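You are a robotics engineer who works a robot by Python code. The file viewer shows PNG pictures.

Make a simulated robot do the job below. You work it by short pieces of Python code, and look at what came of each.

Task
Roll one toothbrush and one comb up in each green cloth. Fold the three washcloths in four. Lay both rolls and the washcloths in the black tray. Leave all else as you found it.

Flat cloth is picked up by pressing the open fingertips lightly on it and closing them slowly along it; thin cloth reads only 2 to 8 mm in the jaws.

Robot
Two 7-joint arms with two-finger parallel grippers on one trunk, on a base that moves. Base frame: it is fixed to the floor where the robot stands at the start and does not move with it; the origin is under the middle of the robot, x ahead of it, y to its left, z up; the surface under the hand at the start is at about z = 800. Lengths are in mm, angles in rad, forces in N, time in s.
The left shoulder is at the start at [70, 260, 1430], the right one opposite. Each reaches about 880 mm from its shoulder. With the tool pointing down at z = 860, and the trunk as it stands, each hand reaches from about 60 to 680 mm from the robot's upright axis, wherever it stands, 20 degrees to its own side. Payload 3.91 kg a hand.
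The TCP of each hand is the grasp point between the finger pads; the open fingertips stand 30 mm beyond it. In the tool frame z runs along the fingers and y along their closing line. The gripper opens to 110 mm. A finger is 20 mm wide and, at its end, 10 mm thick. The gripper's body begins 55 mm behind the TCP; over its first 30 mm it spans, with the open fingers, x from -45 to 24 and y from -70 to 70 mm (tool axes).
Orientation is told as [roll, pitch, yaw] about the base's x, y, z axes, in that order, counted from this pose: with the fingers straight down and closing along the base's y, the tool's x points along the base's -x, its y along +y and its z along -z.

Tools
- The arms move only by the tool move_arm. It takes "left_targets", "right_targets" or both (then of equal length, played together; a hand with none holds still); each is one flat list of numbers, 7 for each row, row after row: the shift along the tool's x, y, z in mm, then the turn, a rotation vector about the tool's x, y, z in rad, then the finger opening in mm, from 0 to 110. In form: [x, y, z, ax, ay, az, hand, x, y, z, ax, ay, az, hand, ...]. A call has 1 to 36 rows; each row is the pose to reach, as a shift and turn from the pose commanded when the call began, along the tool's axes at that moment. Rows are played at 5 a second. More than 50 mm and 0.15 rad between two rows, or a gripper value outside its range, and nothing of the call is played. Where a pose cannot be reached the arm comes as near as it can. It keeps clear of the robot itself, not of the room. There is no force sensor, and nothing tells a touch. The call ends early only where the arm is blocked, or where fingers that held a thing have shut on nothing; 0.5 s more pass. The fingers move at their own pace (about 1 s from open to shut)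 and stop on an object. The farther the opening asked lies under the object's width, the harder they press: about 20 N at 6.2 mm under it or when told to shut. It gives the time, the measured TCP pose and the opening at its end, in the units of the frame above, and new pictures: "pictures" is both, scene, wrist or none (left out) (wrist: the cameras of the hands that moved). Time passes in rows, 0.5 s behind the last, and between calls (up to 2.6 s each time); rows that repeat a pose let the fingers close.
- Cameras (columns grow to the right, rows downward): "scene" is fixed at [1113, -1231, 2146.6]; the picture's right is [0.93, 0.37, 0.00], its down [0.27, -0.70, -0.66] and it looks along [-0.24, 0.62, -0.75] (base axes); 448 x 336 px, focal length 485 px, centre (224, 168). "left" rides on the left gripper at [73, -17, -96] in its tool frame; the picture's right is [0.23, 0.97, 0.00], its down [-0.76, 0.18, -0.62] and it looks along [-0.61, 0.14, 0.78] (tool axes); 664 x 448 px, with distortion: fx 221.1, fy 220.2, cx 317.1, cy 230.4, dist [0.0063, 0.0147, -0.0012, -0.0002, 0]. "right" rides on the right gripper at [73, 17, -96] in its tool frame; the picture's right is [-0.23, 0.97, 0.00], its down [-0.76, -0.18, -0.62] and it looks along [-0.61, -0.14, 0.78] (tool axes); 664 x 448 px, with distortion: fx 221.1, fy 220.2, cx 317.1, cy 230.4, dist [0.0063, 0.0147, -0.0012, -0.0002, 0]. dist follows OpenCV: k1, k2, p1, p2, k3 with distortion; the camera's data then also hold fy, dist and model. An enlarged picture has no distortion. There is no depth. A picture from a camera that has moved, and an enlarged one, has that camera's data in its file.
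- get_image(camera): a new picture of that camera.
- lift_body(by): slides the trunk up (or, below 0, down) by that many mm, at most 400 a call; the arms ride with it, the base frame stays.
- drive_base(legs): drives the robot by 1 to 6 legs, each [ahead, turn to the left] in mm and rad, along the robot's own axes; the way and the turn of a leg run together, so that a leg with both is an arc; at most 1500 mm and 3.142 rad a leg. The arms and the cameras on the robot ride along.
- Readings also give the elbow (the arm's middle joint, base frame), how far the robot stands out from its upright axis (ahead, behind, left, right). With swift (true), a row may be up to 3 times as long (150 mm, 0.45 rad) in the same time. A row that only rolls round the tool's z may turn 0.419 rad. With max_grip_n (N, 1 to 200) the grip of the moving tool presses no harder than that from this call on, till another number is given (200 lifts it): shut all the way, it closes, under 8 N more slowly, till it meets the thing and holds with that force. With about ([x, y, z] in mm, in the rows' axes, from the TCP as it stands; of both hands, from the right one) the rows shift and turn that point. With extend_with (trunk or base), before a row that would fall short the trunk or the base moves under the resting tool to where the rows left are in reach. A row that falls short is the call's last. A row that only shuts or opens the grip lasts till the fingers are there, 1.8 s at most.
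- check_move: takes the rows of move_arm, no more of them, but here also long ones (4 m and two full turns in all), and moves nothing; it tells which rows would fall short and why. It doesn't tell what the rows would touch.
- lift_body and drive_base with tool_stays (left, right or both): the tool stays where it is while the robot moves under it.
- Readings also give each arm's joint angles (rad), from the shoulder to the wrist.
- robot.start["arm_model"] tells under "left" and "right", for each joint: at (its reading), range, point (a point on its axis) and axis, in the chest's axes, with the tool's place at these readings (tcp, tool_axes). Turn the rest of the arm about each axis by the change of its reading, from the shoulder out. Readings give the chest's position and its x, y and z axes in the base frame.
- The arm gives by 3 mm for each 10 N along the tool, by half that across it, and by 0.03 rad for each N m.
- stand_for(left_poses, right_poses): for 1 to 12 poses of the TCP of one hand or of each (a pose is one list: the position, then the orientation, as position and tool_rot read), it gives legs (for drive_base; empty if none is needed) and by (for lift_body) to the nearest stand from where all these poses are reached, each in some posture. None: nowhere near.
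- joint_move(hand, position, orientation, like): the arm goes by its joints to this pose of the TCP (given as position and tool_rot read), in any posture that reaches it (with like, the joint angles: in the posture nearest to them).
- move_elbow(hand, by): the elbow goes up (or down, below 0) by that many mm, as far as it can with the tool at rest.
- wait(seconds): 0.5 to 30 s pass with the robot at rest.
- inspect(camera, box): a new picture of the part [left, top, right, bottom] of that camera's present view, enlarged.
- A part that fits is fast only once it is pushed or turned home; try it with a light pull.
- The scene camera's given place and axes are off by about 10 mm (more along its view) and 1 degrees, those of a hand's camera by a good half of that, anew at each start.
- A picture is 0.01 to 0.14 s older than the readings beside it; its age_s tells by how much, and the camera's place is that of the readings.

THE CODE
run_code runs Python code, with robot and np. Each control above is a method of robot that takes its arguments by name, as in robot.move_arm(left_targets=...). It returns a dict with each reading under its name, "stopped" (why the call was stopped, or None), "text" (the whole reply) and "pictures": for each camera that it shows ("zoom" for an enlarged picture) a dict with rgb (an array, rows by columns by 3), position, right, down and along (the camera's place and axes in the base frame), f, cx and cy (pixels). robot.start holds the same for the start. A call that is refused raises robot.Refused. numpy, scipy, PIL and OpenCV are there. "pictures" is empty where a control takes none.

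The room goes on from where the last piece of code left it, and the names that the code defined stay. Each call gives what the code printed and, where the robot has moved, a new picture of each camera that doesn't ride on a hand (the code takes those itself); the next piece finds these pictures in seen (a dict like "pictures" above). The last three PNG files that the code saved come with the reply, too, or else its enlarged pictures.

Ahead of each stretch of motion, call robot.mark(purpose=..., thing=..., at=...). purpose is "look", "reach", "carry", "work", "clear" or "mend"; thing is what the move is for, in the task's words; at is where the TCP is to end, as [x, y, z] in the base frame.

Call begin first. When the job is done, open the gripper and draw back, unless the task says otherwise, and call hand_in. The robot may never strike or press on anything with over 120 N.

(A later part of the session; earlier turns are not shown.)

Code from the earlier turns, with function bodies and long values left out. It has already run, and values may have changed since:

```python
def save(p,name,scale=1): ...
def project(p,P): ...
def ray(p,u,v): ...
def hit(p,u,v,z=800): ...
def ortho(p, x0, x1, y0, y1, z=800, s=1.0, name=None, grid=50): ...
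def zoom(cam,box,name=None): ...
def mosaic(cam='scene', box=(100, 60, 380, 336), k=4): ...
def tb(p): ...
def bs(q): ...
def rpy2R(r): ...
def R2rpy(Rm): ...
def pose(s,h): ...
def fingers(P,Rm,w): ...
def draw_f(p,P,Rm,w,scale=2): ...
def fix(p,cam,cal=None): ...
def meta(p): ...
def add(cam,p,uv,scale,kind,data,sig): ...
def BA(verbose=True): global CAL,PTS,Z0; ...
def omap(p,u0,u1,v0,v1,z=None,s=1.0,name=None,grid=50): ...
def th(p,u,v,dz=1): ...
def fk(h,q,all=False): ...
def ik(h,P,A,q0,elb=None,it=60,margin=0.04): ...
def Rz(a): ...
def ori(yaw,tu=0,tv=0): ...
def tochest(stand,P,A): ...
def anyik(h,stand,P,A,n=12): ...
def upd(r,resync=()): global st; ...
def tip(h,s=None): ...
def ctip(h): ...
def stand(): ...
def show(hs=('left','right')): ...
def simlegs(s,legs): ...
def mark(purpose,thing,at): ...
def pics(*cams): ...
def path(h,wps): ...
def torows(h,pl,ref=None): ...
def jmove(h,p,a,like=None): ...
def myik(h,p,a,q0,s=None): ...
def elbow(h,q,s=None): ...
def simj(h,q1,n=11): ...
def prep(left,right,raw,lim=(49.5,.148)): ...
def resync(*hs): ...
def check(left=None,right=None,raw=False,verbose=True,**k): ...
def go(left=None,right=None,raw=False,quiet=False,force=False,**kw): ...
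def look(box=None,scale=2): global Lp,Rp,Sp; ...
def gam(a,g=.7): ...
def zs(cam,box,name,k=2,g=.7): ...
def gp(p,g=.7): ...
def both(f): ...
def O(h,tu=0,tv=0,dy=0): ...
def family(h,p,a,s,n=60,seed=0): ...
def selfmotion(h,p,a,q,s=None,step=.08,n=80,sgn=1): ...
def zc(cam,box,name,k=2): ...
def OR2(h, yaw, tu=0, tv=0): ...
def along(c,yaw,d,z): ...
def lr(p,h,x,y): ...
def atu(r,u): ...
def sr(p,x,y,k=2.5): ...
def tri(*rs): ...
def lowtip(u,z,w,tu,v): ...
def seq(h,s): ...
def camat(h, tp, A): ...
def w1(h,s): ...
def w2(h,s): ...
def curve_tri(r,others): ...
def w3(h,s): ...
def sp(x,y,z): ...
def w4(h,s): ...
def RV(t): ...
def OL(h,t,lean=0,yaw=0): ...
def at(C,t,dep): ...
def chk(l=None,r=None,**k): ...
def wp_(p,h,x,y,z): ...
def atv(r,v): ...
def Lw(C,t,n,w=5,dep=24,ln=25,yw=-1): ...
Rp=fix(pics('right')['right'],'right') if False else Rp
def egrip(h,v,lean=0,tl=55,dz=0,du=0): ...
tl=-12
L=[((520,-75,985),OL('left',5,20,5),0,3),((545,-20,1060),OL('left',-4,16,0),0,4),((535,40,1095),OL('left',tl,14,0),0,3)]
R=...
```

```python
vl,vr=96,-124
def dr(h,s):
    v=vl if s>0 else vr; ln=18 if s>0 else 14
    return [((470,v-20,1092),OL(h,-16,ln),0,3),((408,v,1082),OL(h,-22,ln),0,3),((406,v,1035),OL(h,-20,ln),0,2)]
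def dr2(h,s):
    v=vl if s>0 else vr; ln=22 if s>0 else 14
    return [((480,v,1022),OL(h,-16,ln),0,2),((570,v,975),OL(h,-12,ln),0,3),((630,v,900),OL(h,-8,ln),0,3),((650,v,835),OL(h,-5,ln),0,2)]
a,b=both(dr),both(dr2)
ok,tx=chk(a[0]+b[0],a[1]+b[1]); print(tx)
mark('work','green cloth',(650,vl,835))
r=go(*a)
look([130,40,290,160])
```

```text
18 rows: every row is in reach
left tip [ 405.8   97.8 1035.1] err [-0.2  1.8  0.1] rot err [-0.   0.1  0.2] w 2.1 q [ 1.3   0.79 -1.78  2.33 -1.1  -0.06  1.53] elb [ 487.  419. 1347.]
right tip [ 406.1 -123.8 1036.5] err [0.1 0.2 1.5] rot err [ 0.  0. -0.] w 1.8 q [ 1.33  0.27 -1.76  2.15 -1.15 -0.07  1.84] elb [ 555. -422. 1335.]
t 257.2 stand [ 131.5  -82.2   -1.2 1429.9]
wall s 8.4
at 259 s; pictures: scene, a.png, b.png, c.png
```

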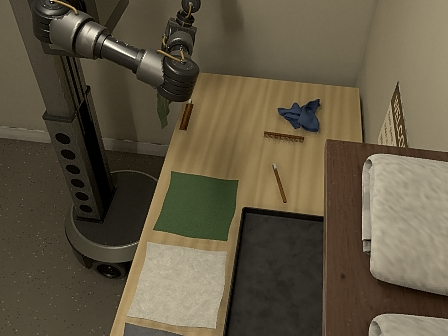

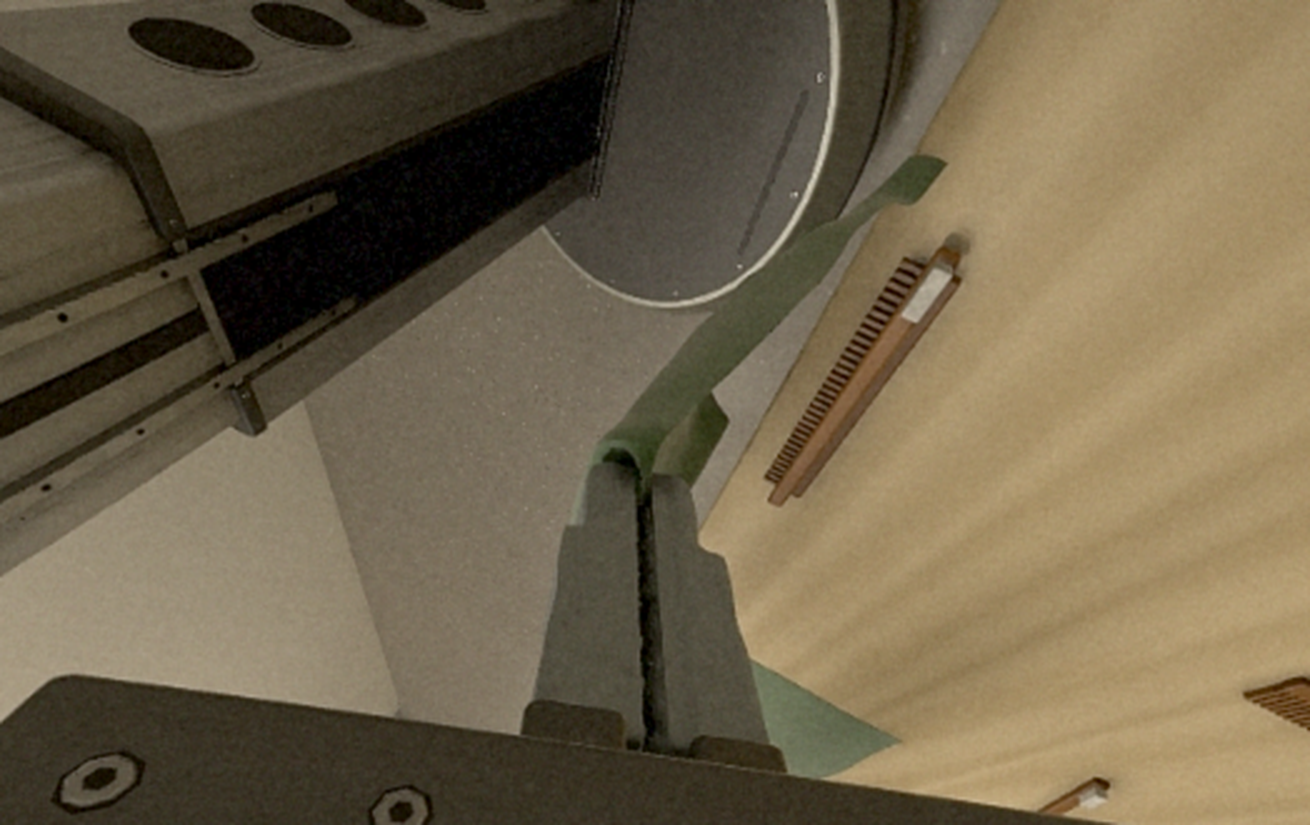

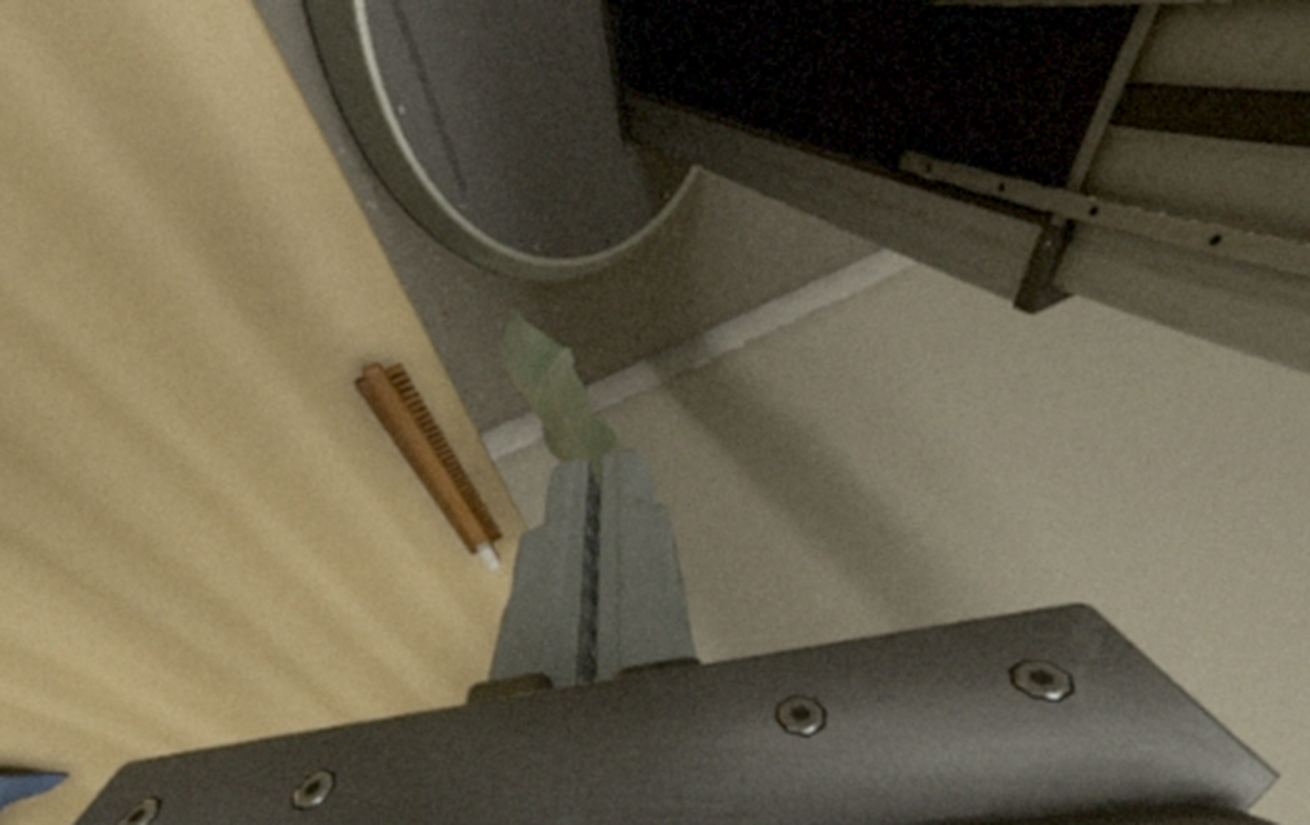

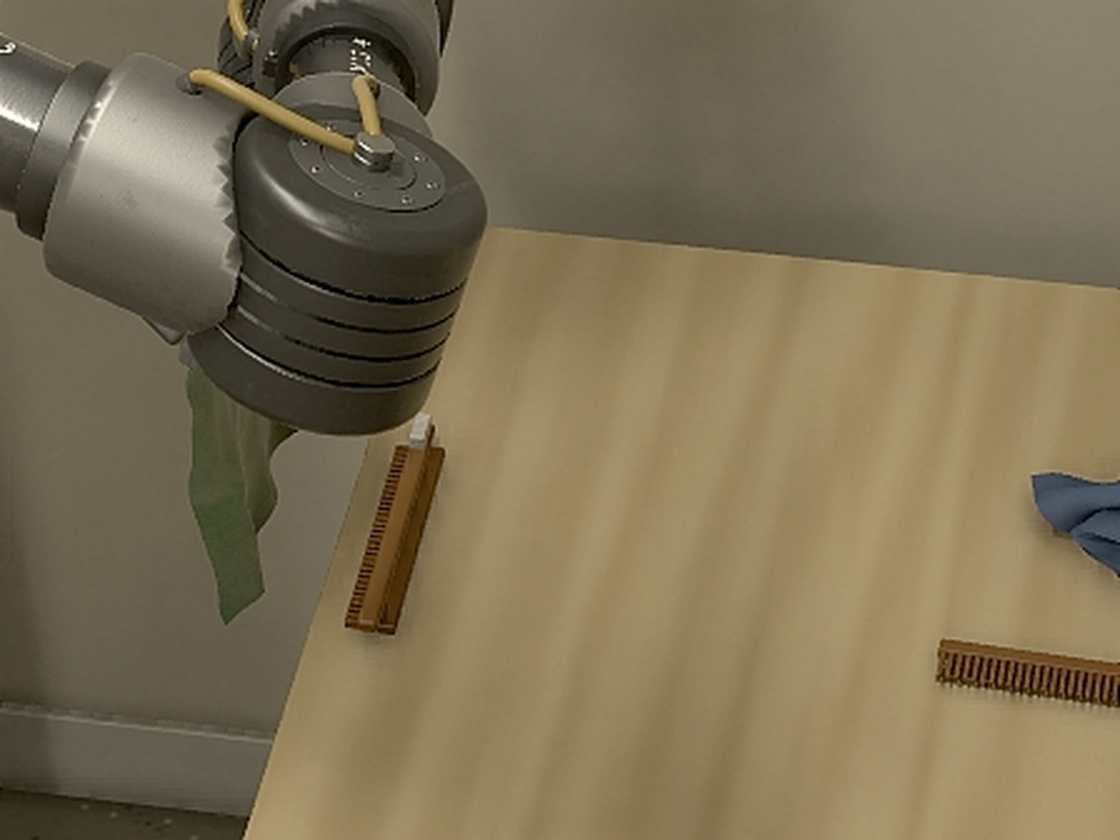

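```python
L=[((412,112,992),OL('left',-16,12),0,2),((485,116,976),OL('left',-12,13),0,3),((560,117,935),OL('left',-10,15),0,3),((600,117,875),OL('left',-8,18),0,2),((610,117,835),OL('left',-5,20),0,2)]
R=[((412,-104,1034),OL('right',-18,14),0,2),((492,-99,1018),OL('right',-14,14),0,3),((585,-98,965),OL('right',-10,14),0,3),((638,-98,890),OL('right',-8,14),0,2),((652,-98,838),OL('right',-5,14),0,2)]
mark('work','green cloth',L[-1][0])
r=go(L,R)
look([150,75,255,154])
```

```text
left tip [609.2 119.2 834.8] err [-0.8  2.2 -0.2] rot err [-0.2 -0.1 -0.1] w 2.1 q [ 1.06  0.57 -1.85  1.3  -0.75  0.05  0.72] elb [ 499.  349. 1258.]
right tip [651.2 -97.8 838.5] err [-0.8  0.2  0.5] rot err [ 0.   0.2 -0.1] w 1.8 q [ 1.13 -0.05 -1.99  0.81 -0.85  0.15  0.93] elb [ 531. -303. 1257.]
t 262.4 stand [ 131.6  -82.3   -1.2 1429.7]
wall s 10.0
at 262 s; pictures: scene, a.png, b.png, c.png
```

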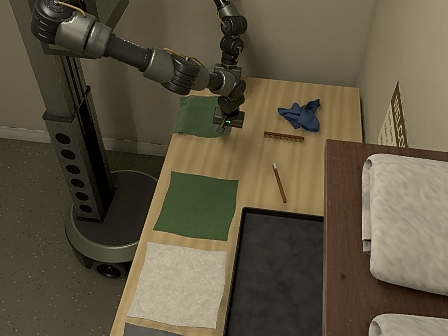

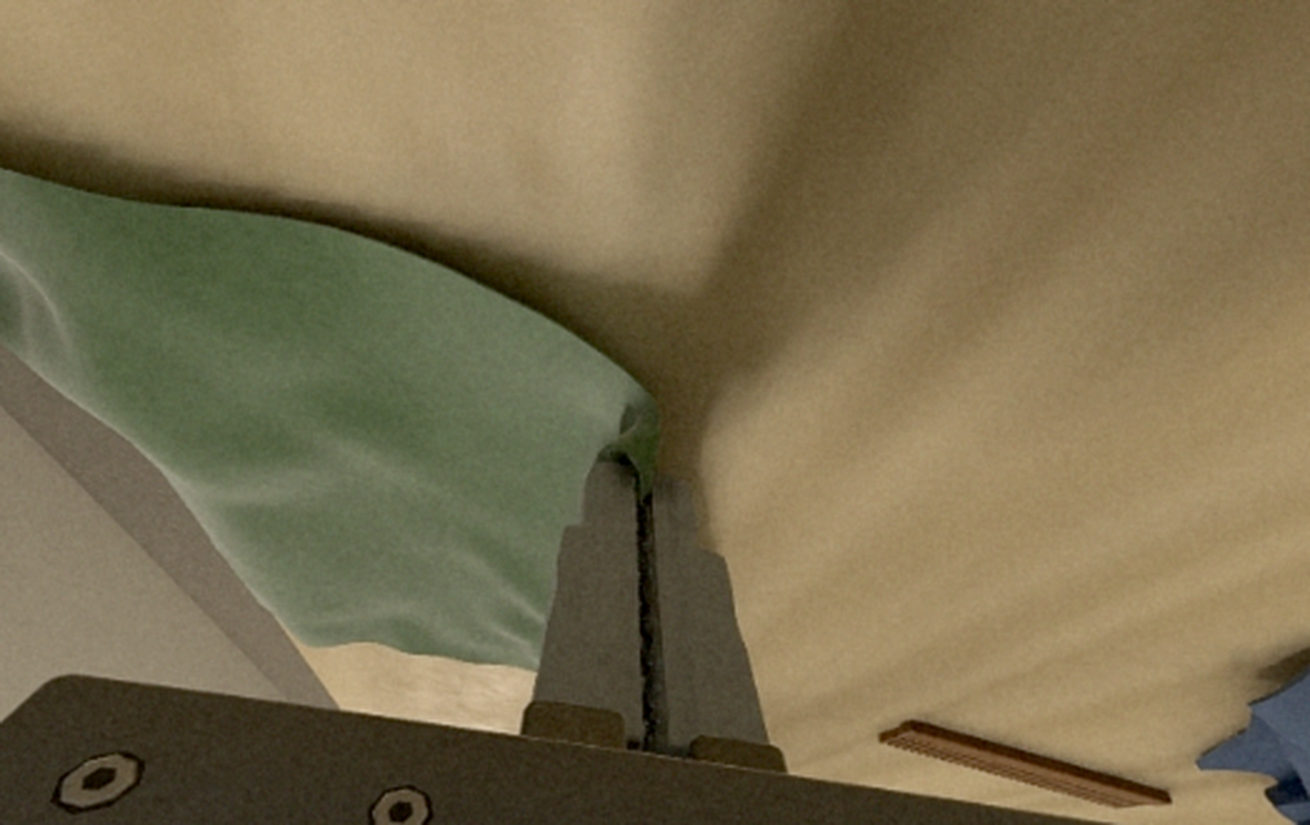

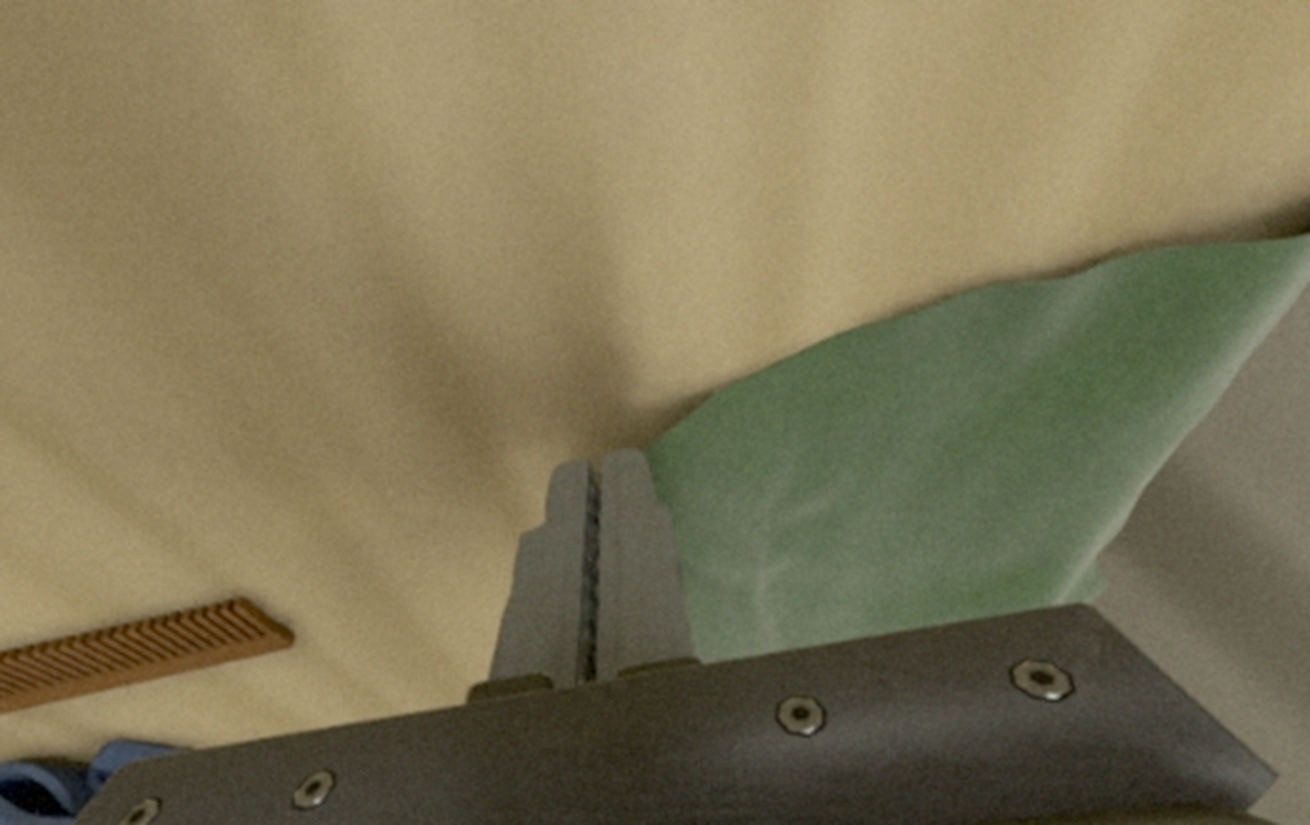

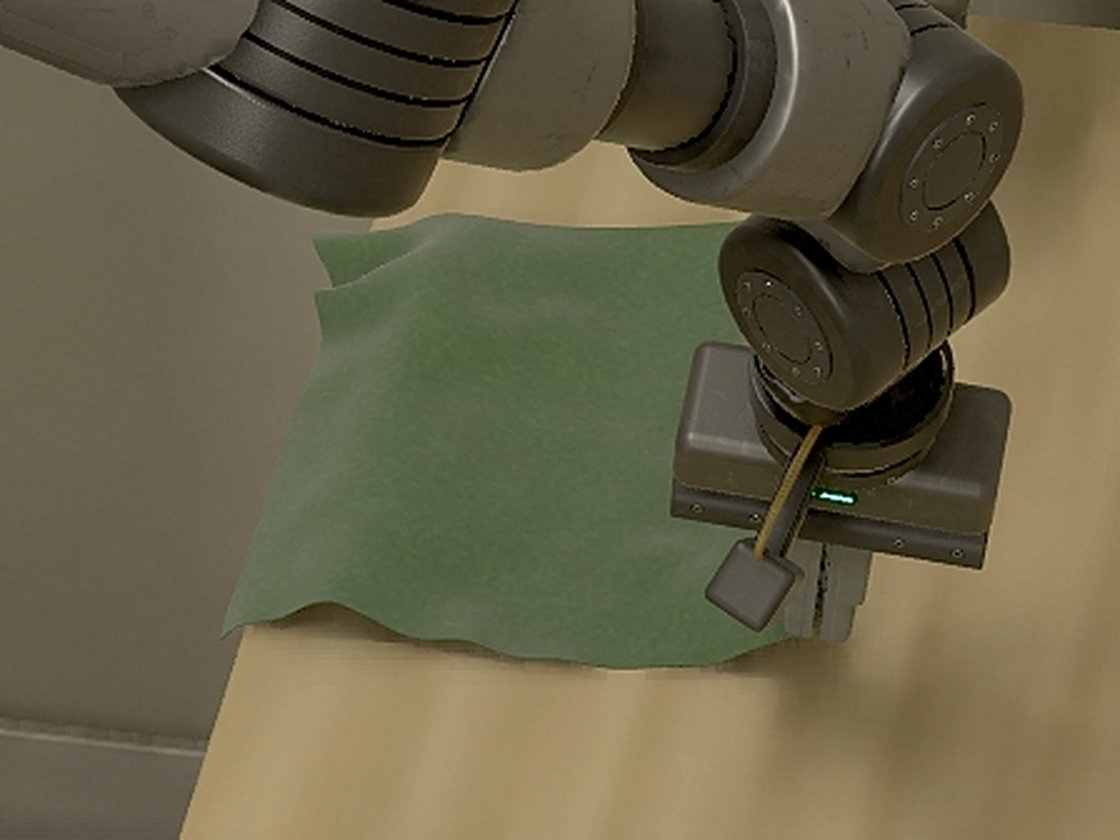

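```python
L=[((612,117,813),OL('left',-6,20),0,2),((619,117,813),OL('left',-6,20),18,1),((632,112,835),OL('left',-3,20),34,1),((590,100,885),OL('left',2,18),50,2),((520,80,895),OL('left',3,16),52,2)]
R=[((655,-98,812),OL('right',-6,14),0,2),((662,-98,812),OL('right',-6,14),18,1),((675,-96,835),OL('right',-3,14),34,1),((610,-75,888),OL('right',3,18),50,2),((520,-50,895),OL('right',4,22),52,2)]
mark('clear','green cloth',L[-1][0])
r=go(L,R)
look([160,75,265,154])
```

```text
left tip [519.2  82.4 895.4] err [-0.8  2.4  0.4] rot err [-0.4 -0.1 -0. ] w 52.5 q [ 1.07  0.68 -1.85  1.92 -0.79 -0.48  1.01] elb [ 483.  385. 1272.]
right tip [518.9 -49.7 896.3] err [-1.1  0.3  1.3] rot err [-0.1  0.1  0.1] w 53.0 q [ 1.11  0.17 -1.92  1.68 -0.75 -0.48  1.25] elb [ 529. -384. 1252.]
t 265.3 stand [ 131.2  -81.8   -1.2 1430. ]
wall s 5.6
at 265 s; pictures: scene, a.png, b.png, c.png
```

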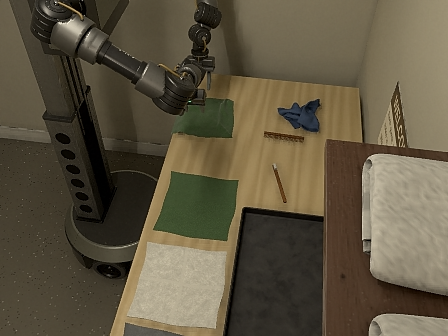

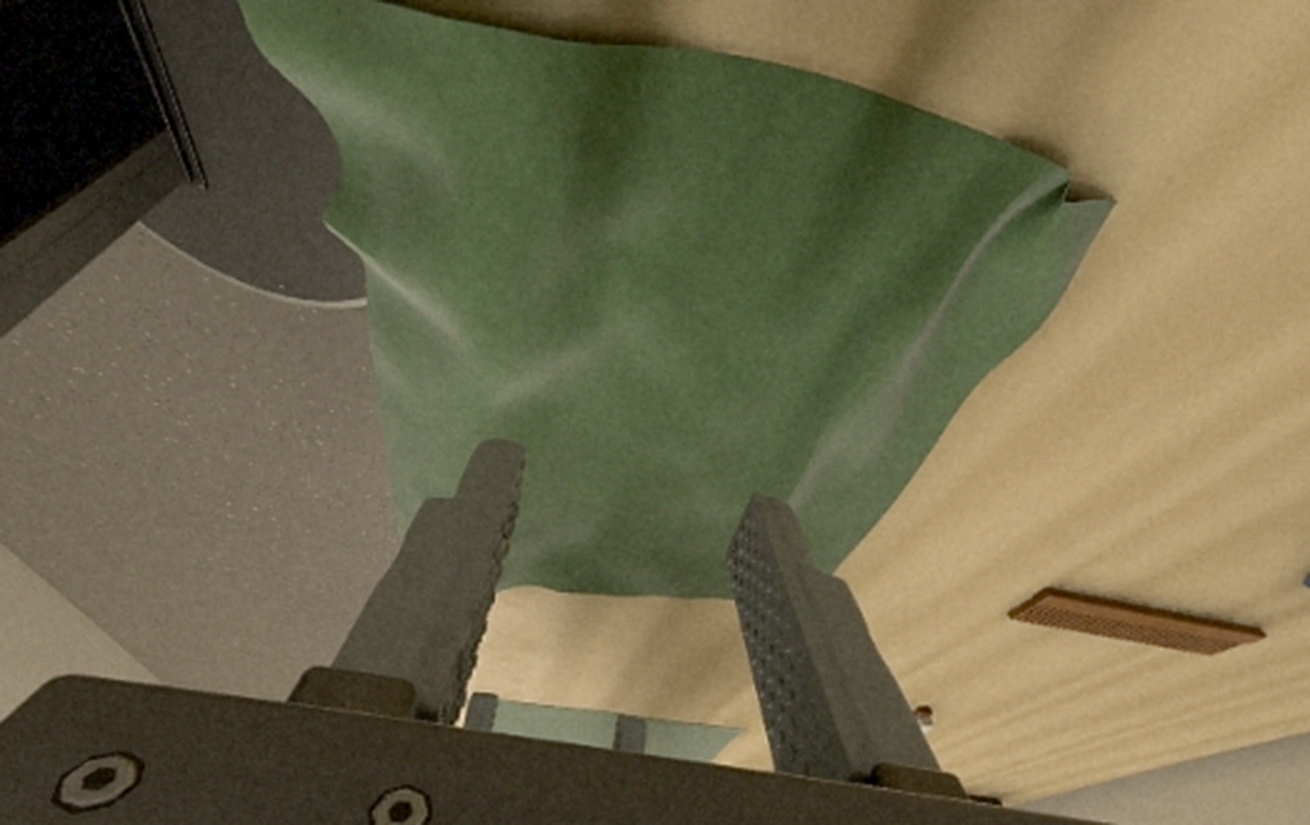

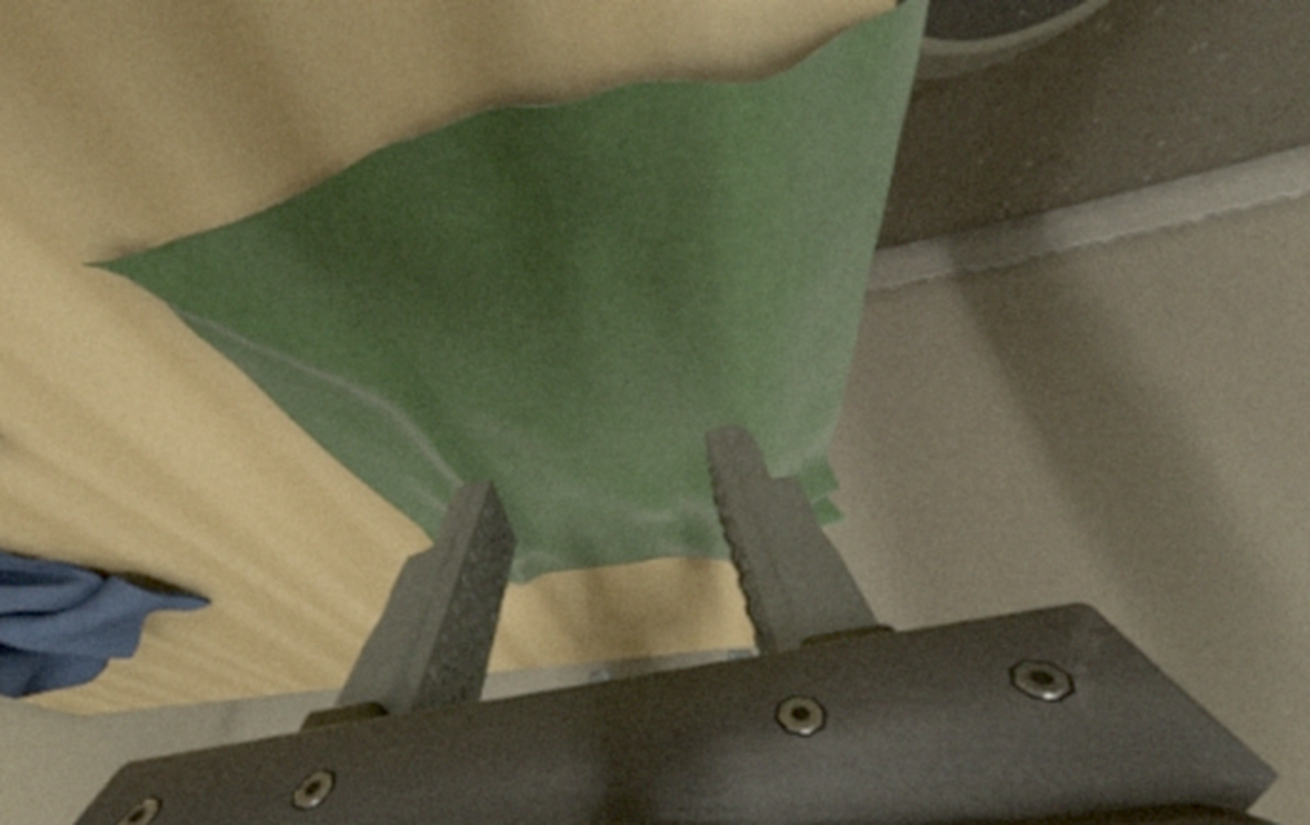

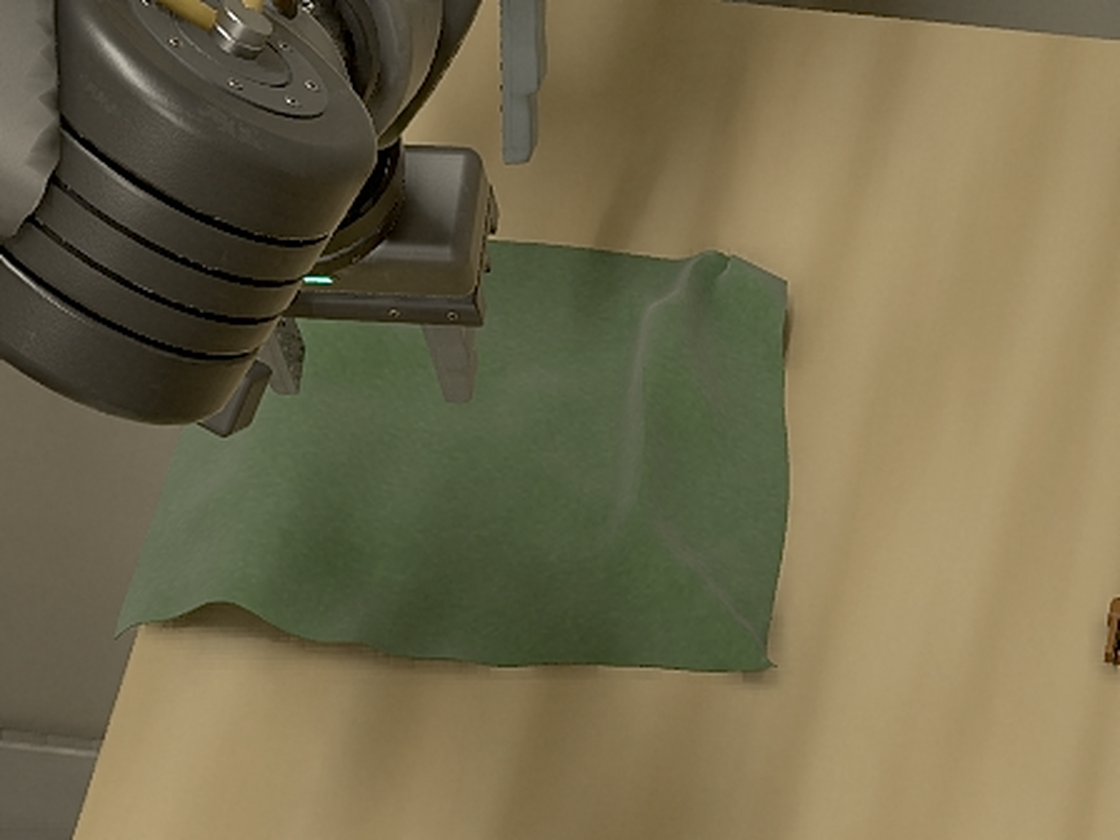

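```python
m=omap(gp(Lp),390,700,-160,190,z=803,s=2.6,name='a.png',grid=25)
m=omap(gp(Rp),390,700,-160,190,z=803,s=2.6,name='b.png',grid=25)
zc('scene',[165,92,215,142],'c.png',2)
```

```text
at 265 s; pictures: a.png, b.png, c.png
```

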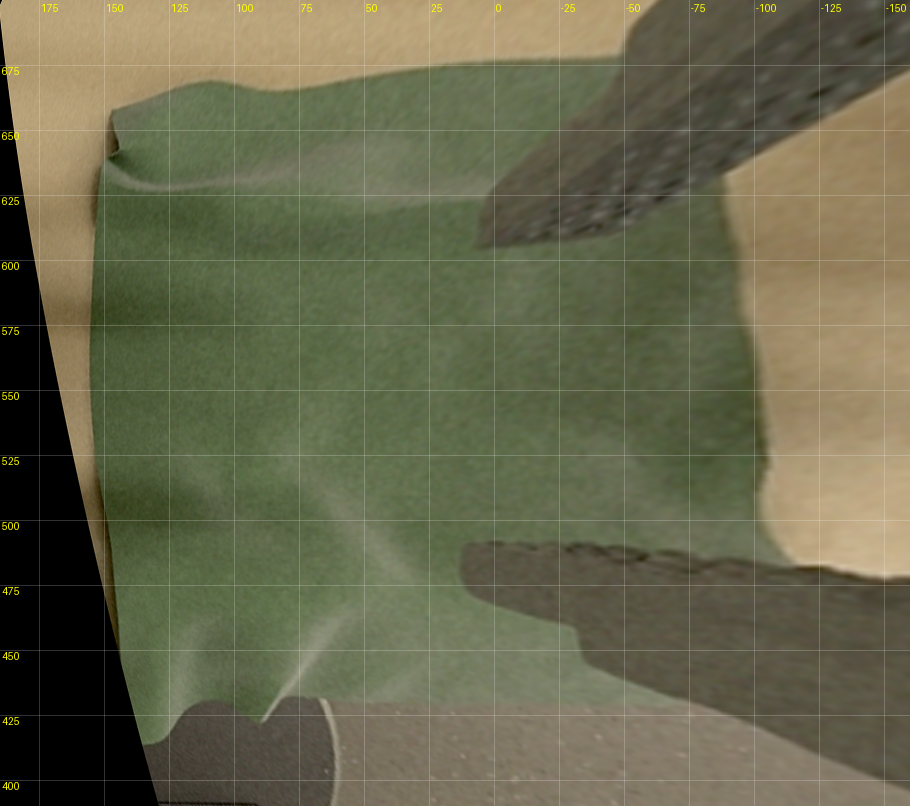

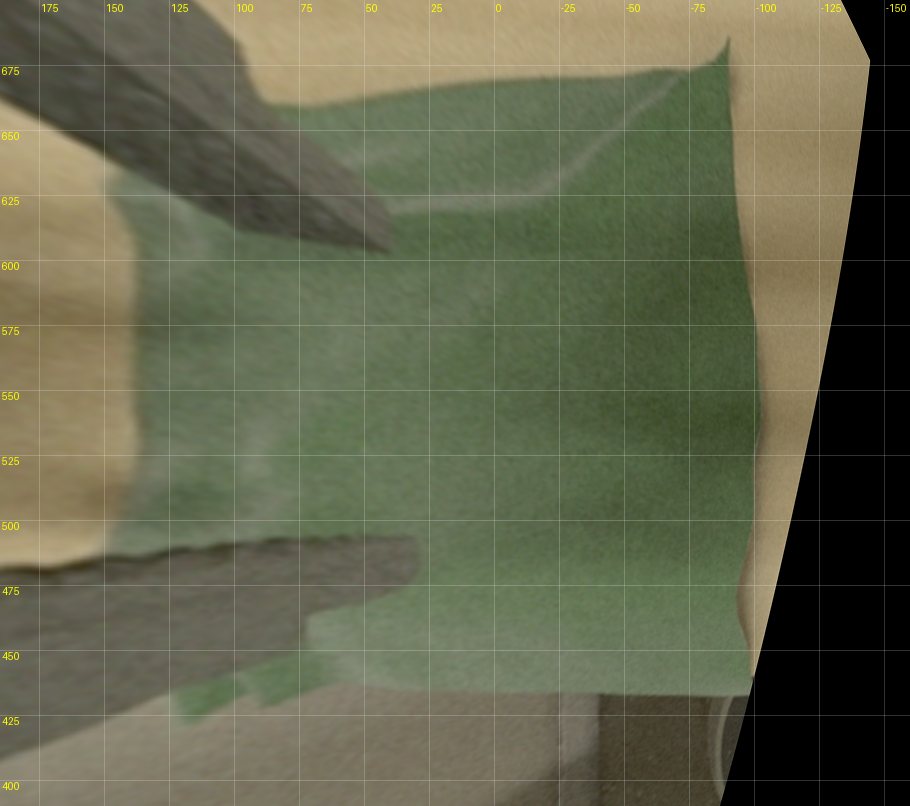

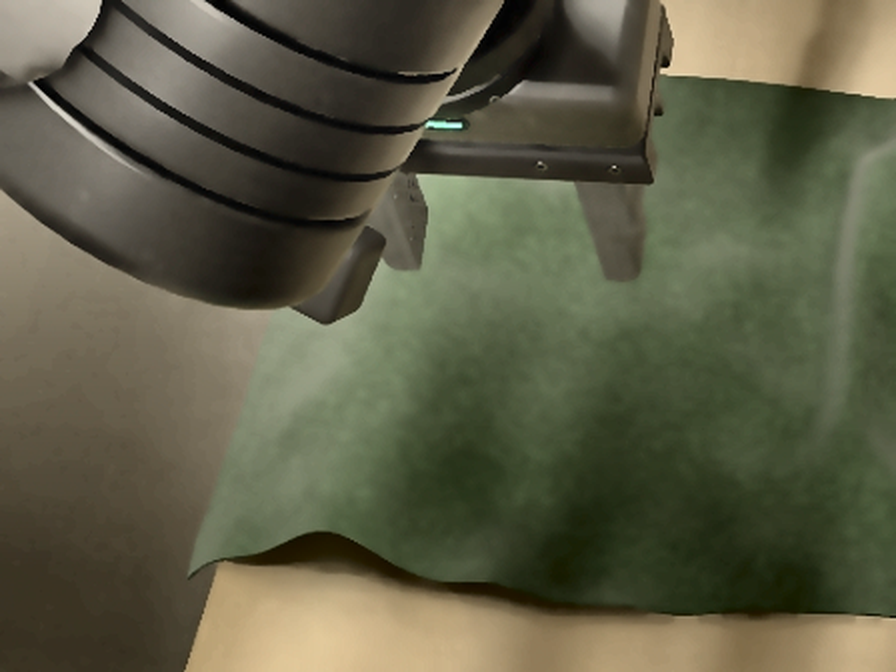

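```python
VV={'left':46,'right':-35}; ZZ={'left':803.2,'right':802.6}; UU={'left':471.5,'right':472}
def wg(h,s):
    v=VV[h]; A=OL(h,0,11); P=(UU[h],v,ZZ[h])
    return [((480,v+s*8,850),OL(h,1,13),54,3),((UU[h],v,814),A,52,2),(P,A,50,2),(P,A,45,1),(P,A,40,1),(P,A,36,1),(P,A,32,1),(P,A,26,1)]
a=both(wg); print(chk(*a))
mark('reach','green cloth',(471,46,803))
r=go(*a,max_grip_n=3)
look([150,85,255,164])
```

```text
(True, '12 rows: every row is in reach')
left tip [471.   48.4 803.8] err [-0.5  2.4  0.6] rot err [-0.1 -0.3 -0.2] w 33.0 q [ 0.9   0.48 -1.9   1.7  -0.74 -0.57  1.  ] elb [ 476.  322. 1204.]
right tip [470.4 -34.7 804.7] err [-1.6  0.3  2.1] rot err [0.  0.3 0. ] w 34.8 q [ 0.97 -0.05 -2.02  1.36 -0.83 -0.46  1.3 ] elb [ 499. -301. 1205.]
t 269.6 stand [ 131.2  -81.8   -1.2 1428.9]
wall s 11.5
at 270 s; pictures: scene, a.png, b.png, c.png
```

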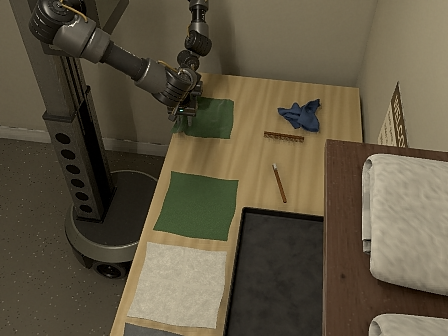

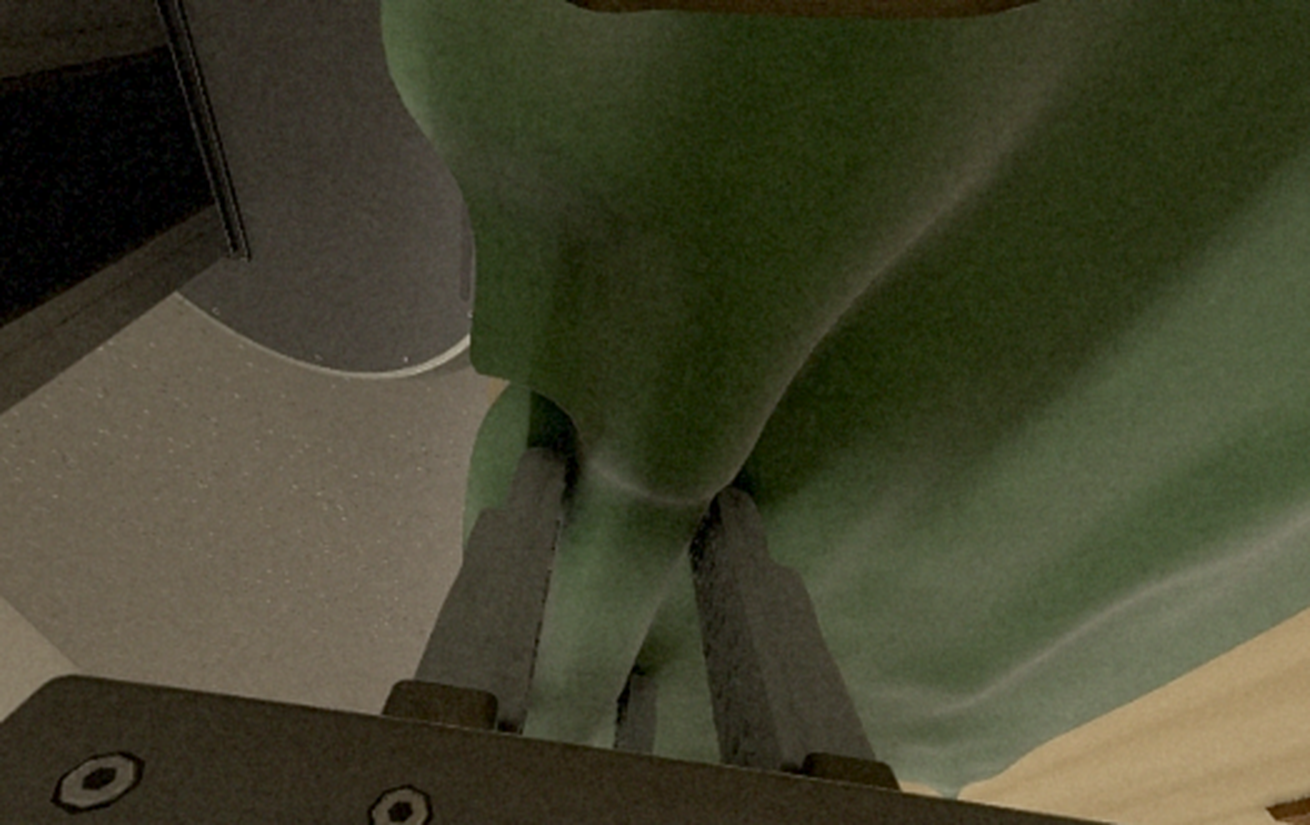

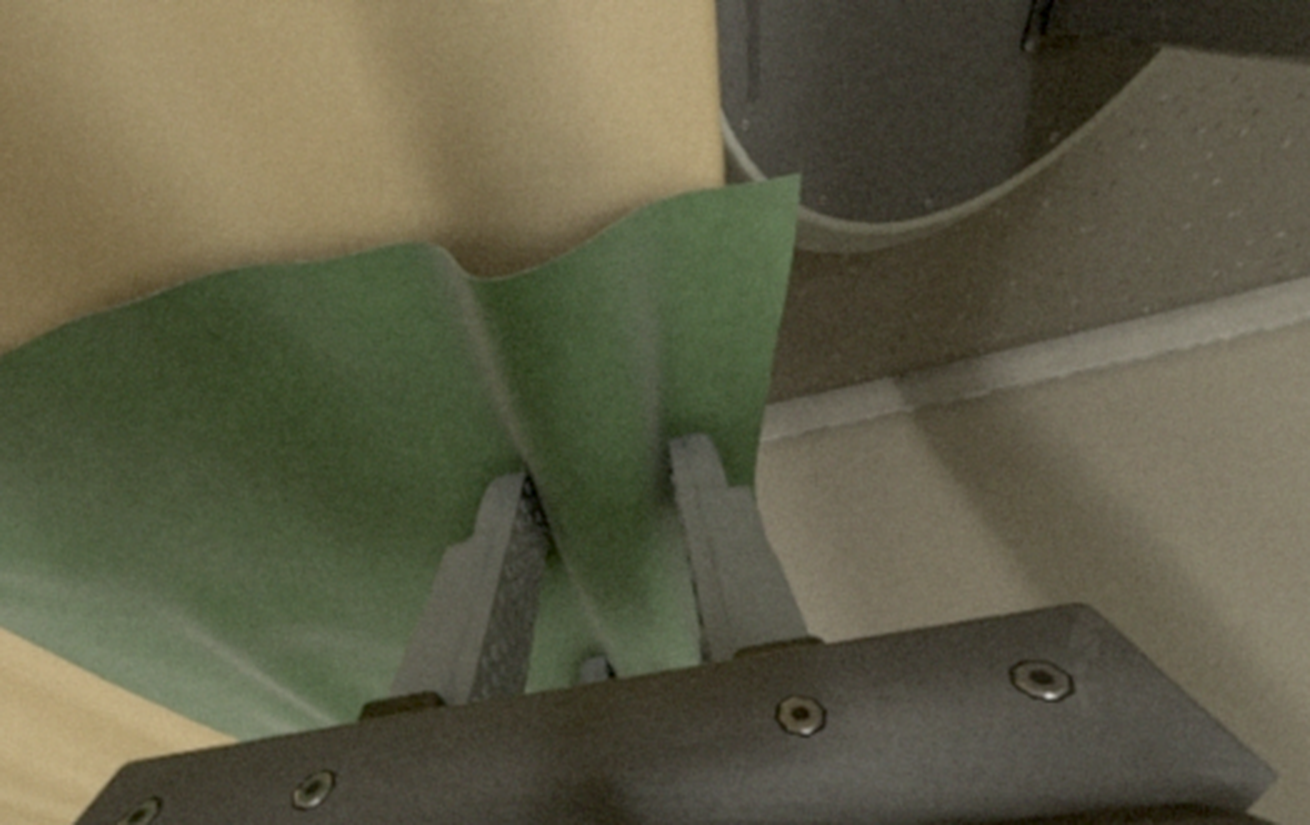

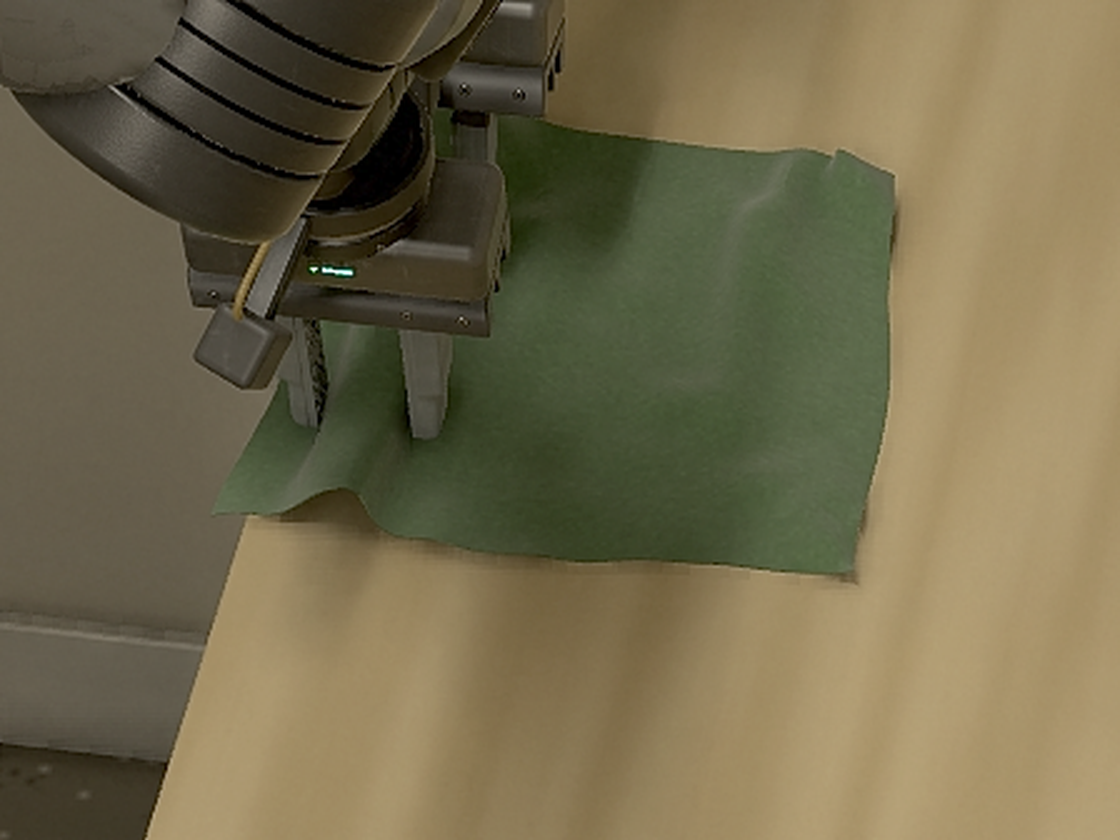

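```python
def lf(h,s):
    v=VV[h]; A=OL(h,0,11)
    return [((UU[h],v,ZZ[h]+1.5),A,26,1),((UU[h],v,ZZ[h]+4),A,26,2),((UU[h]+6,v,ZZ[h]+35),A,26,2)]
mark('work','green cloth',(478,46,838))
r=go(*both(lf))
look([150,85,255,164])
```

```text
left tip [477.   48.4 838.1] err [-0.5  2.4 -0.1] rot err [-0.2 -0.1  0. ] w 32.2 q [ 0.96  0.5  -1.9   1.8  -0.83 -0.57  1.1 ] elb [ 489.  328. 1225.]
right tip [476.7 -35.4 838.6] err [-1.3 -0.4  1. ] rot err [0.  0.3 0. ] w 32.0 q [ 1.02 -0.04 -1.97  1.46 -0.92 -0.47  1.37] elb [ 512. -309. 1222.]
t 271.0 stand [ 131.7  -81.9   -1.2 1429.8]
wall s 5.2
at 271 s; pictures: scene, a.png, b.png, c.png
```

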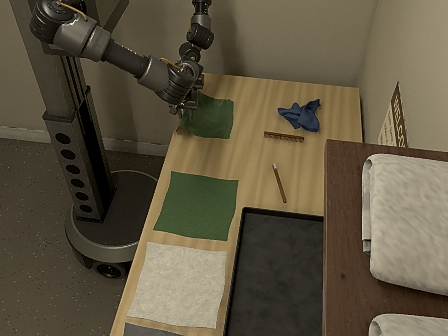

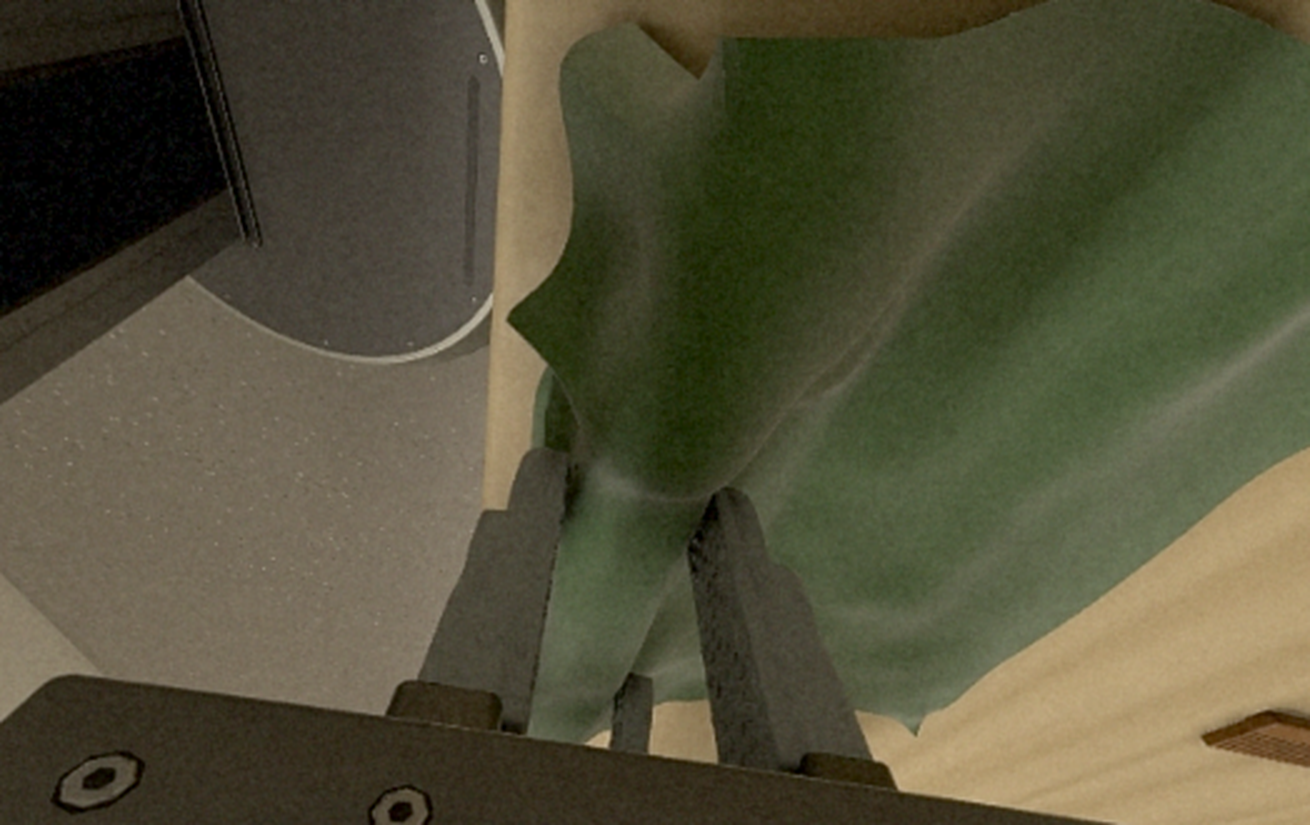

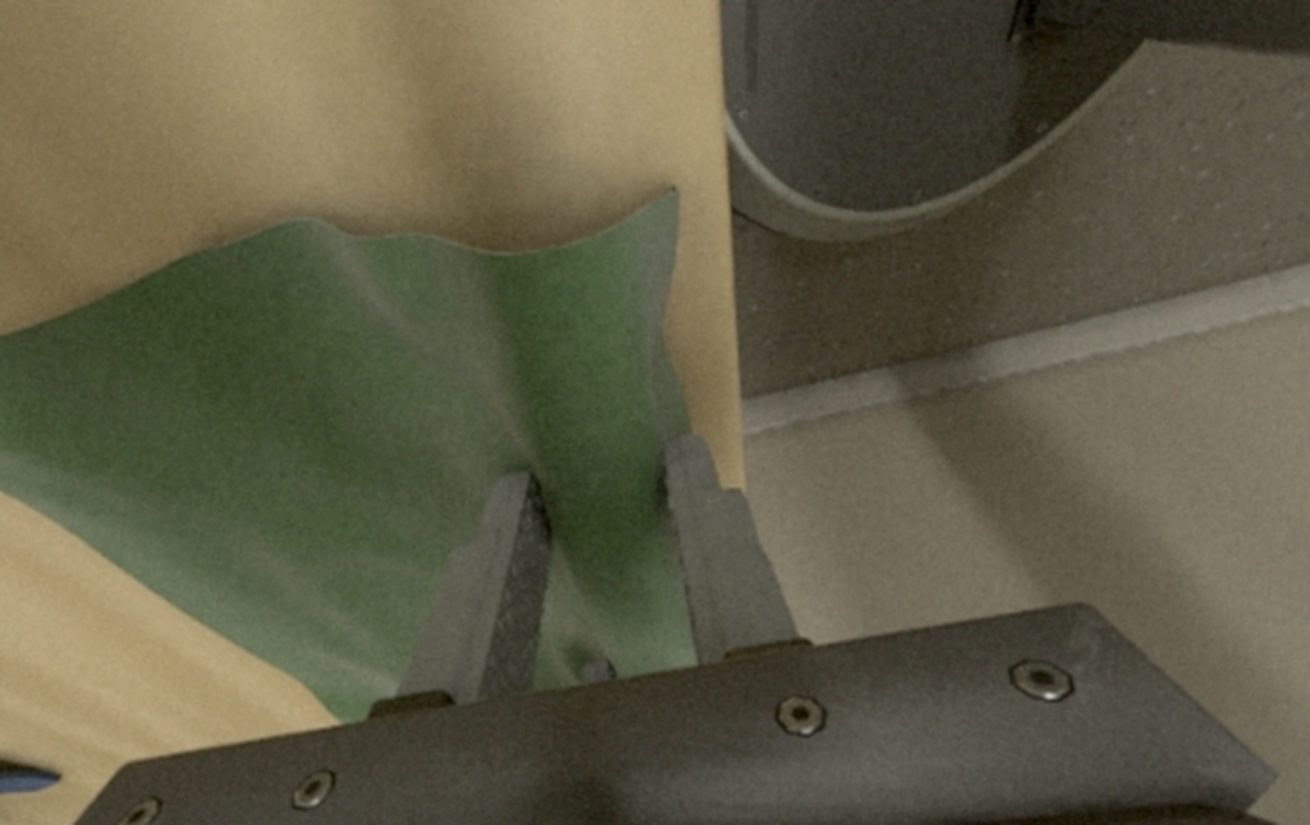

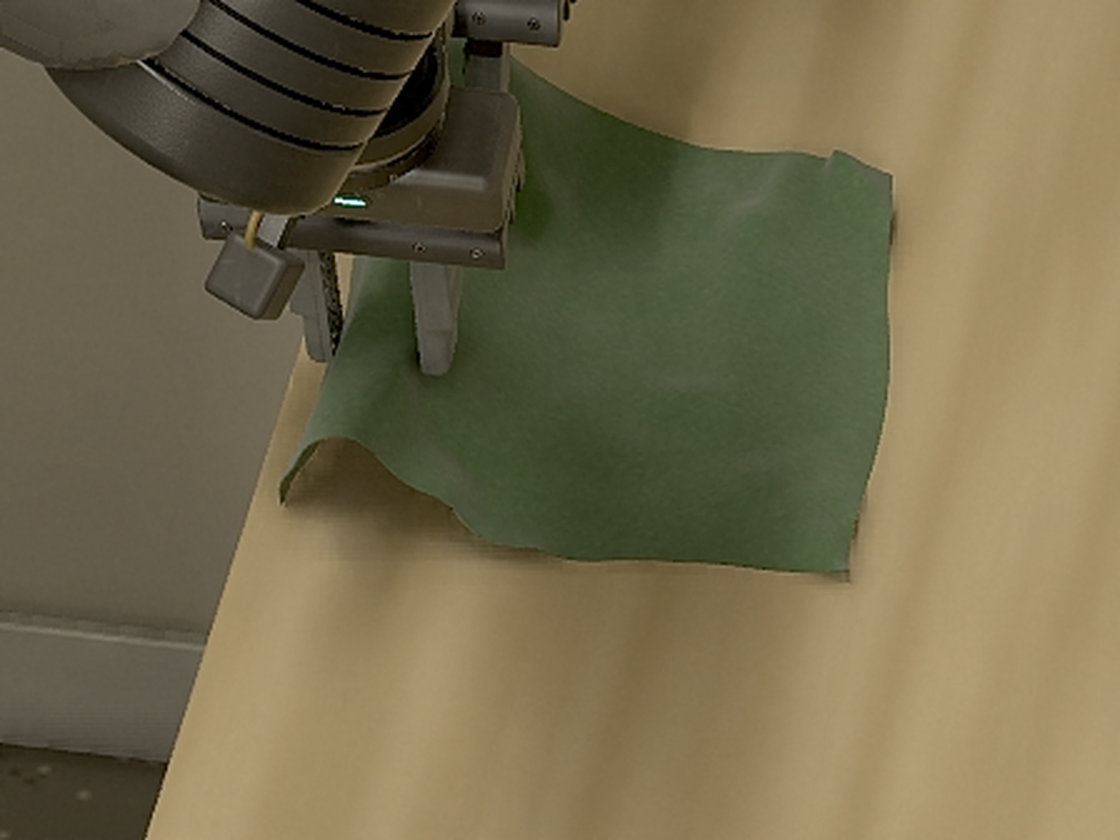

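```python
def bw(seq):
    # seq: (u, dv, z, tilt, w, rows)
    return both(lambda h,s:[((UU[h]-471.5+u,VV[h]+dv,ZZ[h]-803.2+z),OL(h,t,11),w,n) for (u,dv,z,t,w,n) in seq])
a=bw([(500,-25,900,-5,26,3),(495,-60,972,-14,26,3),(470,-80,1006,-22,26,3)])
print(chk(*a))
mark('work','green cloth',a[0][-1][0])
r=go(*a)
look([140,60,270,158])
```

```text
(True, '9 rows: every row is in reach')
STOPPED: stopped in row 4 (left hand): the held thing left the tool; the commanded pose is now the measured one
['stopped in row 4 (left hand): the held thing left the tool; the commanded pose is now the measured one']
left tip [499.   16.8 913.5] err [ 29.   50.8 -92.5] rot err [  0.1 -15.5   0.2] w 27.3 q [ 1.12  0.43 -1.8   1.85 -1.09 -0.36  1.35] elb [ 528.  299. 1269.]
right tip [499.9 -67.  914.4] err [ 29.4  48.  -91. ] rot err [ -0.2 -15.4  -0.1] w 27.8 q [ 1.17  0.06 -1.87  1.61 -1.08 -0.28  1.47] elb [ 542. -345. 1275.]
t 272.5 stand [ 131.6  -82.8   -1.2 1430.4]
Traceback (most recent call last):
  File "code147", line 7, in <module>
    r=go(*a)
  File "code25", line 27, in go
    show(pls.keys()); resync(*pls); raise RuntimeError('call ended early')
                                    ^^^^^^^^^^^^^^^^^^^^^^^^^^^^^^^^^^^^^^
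RuntimeError: call ended early
at 272 s; pictures: scene
```

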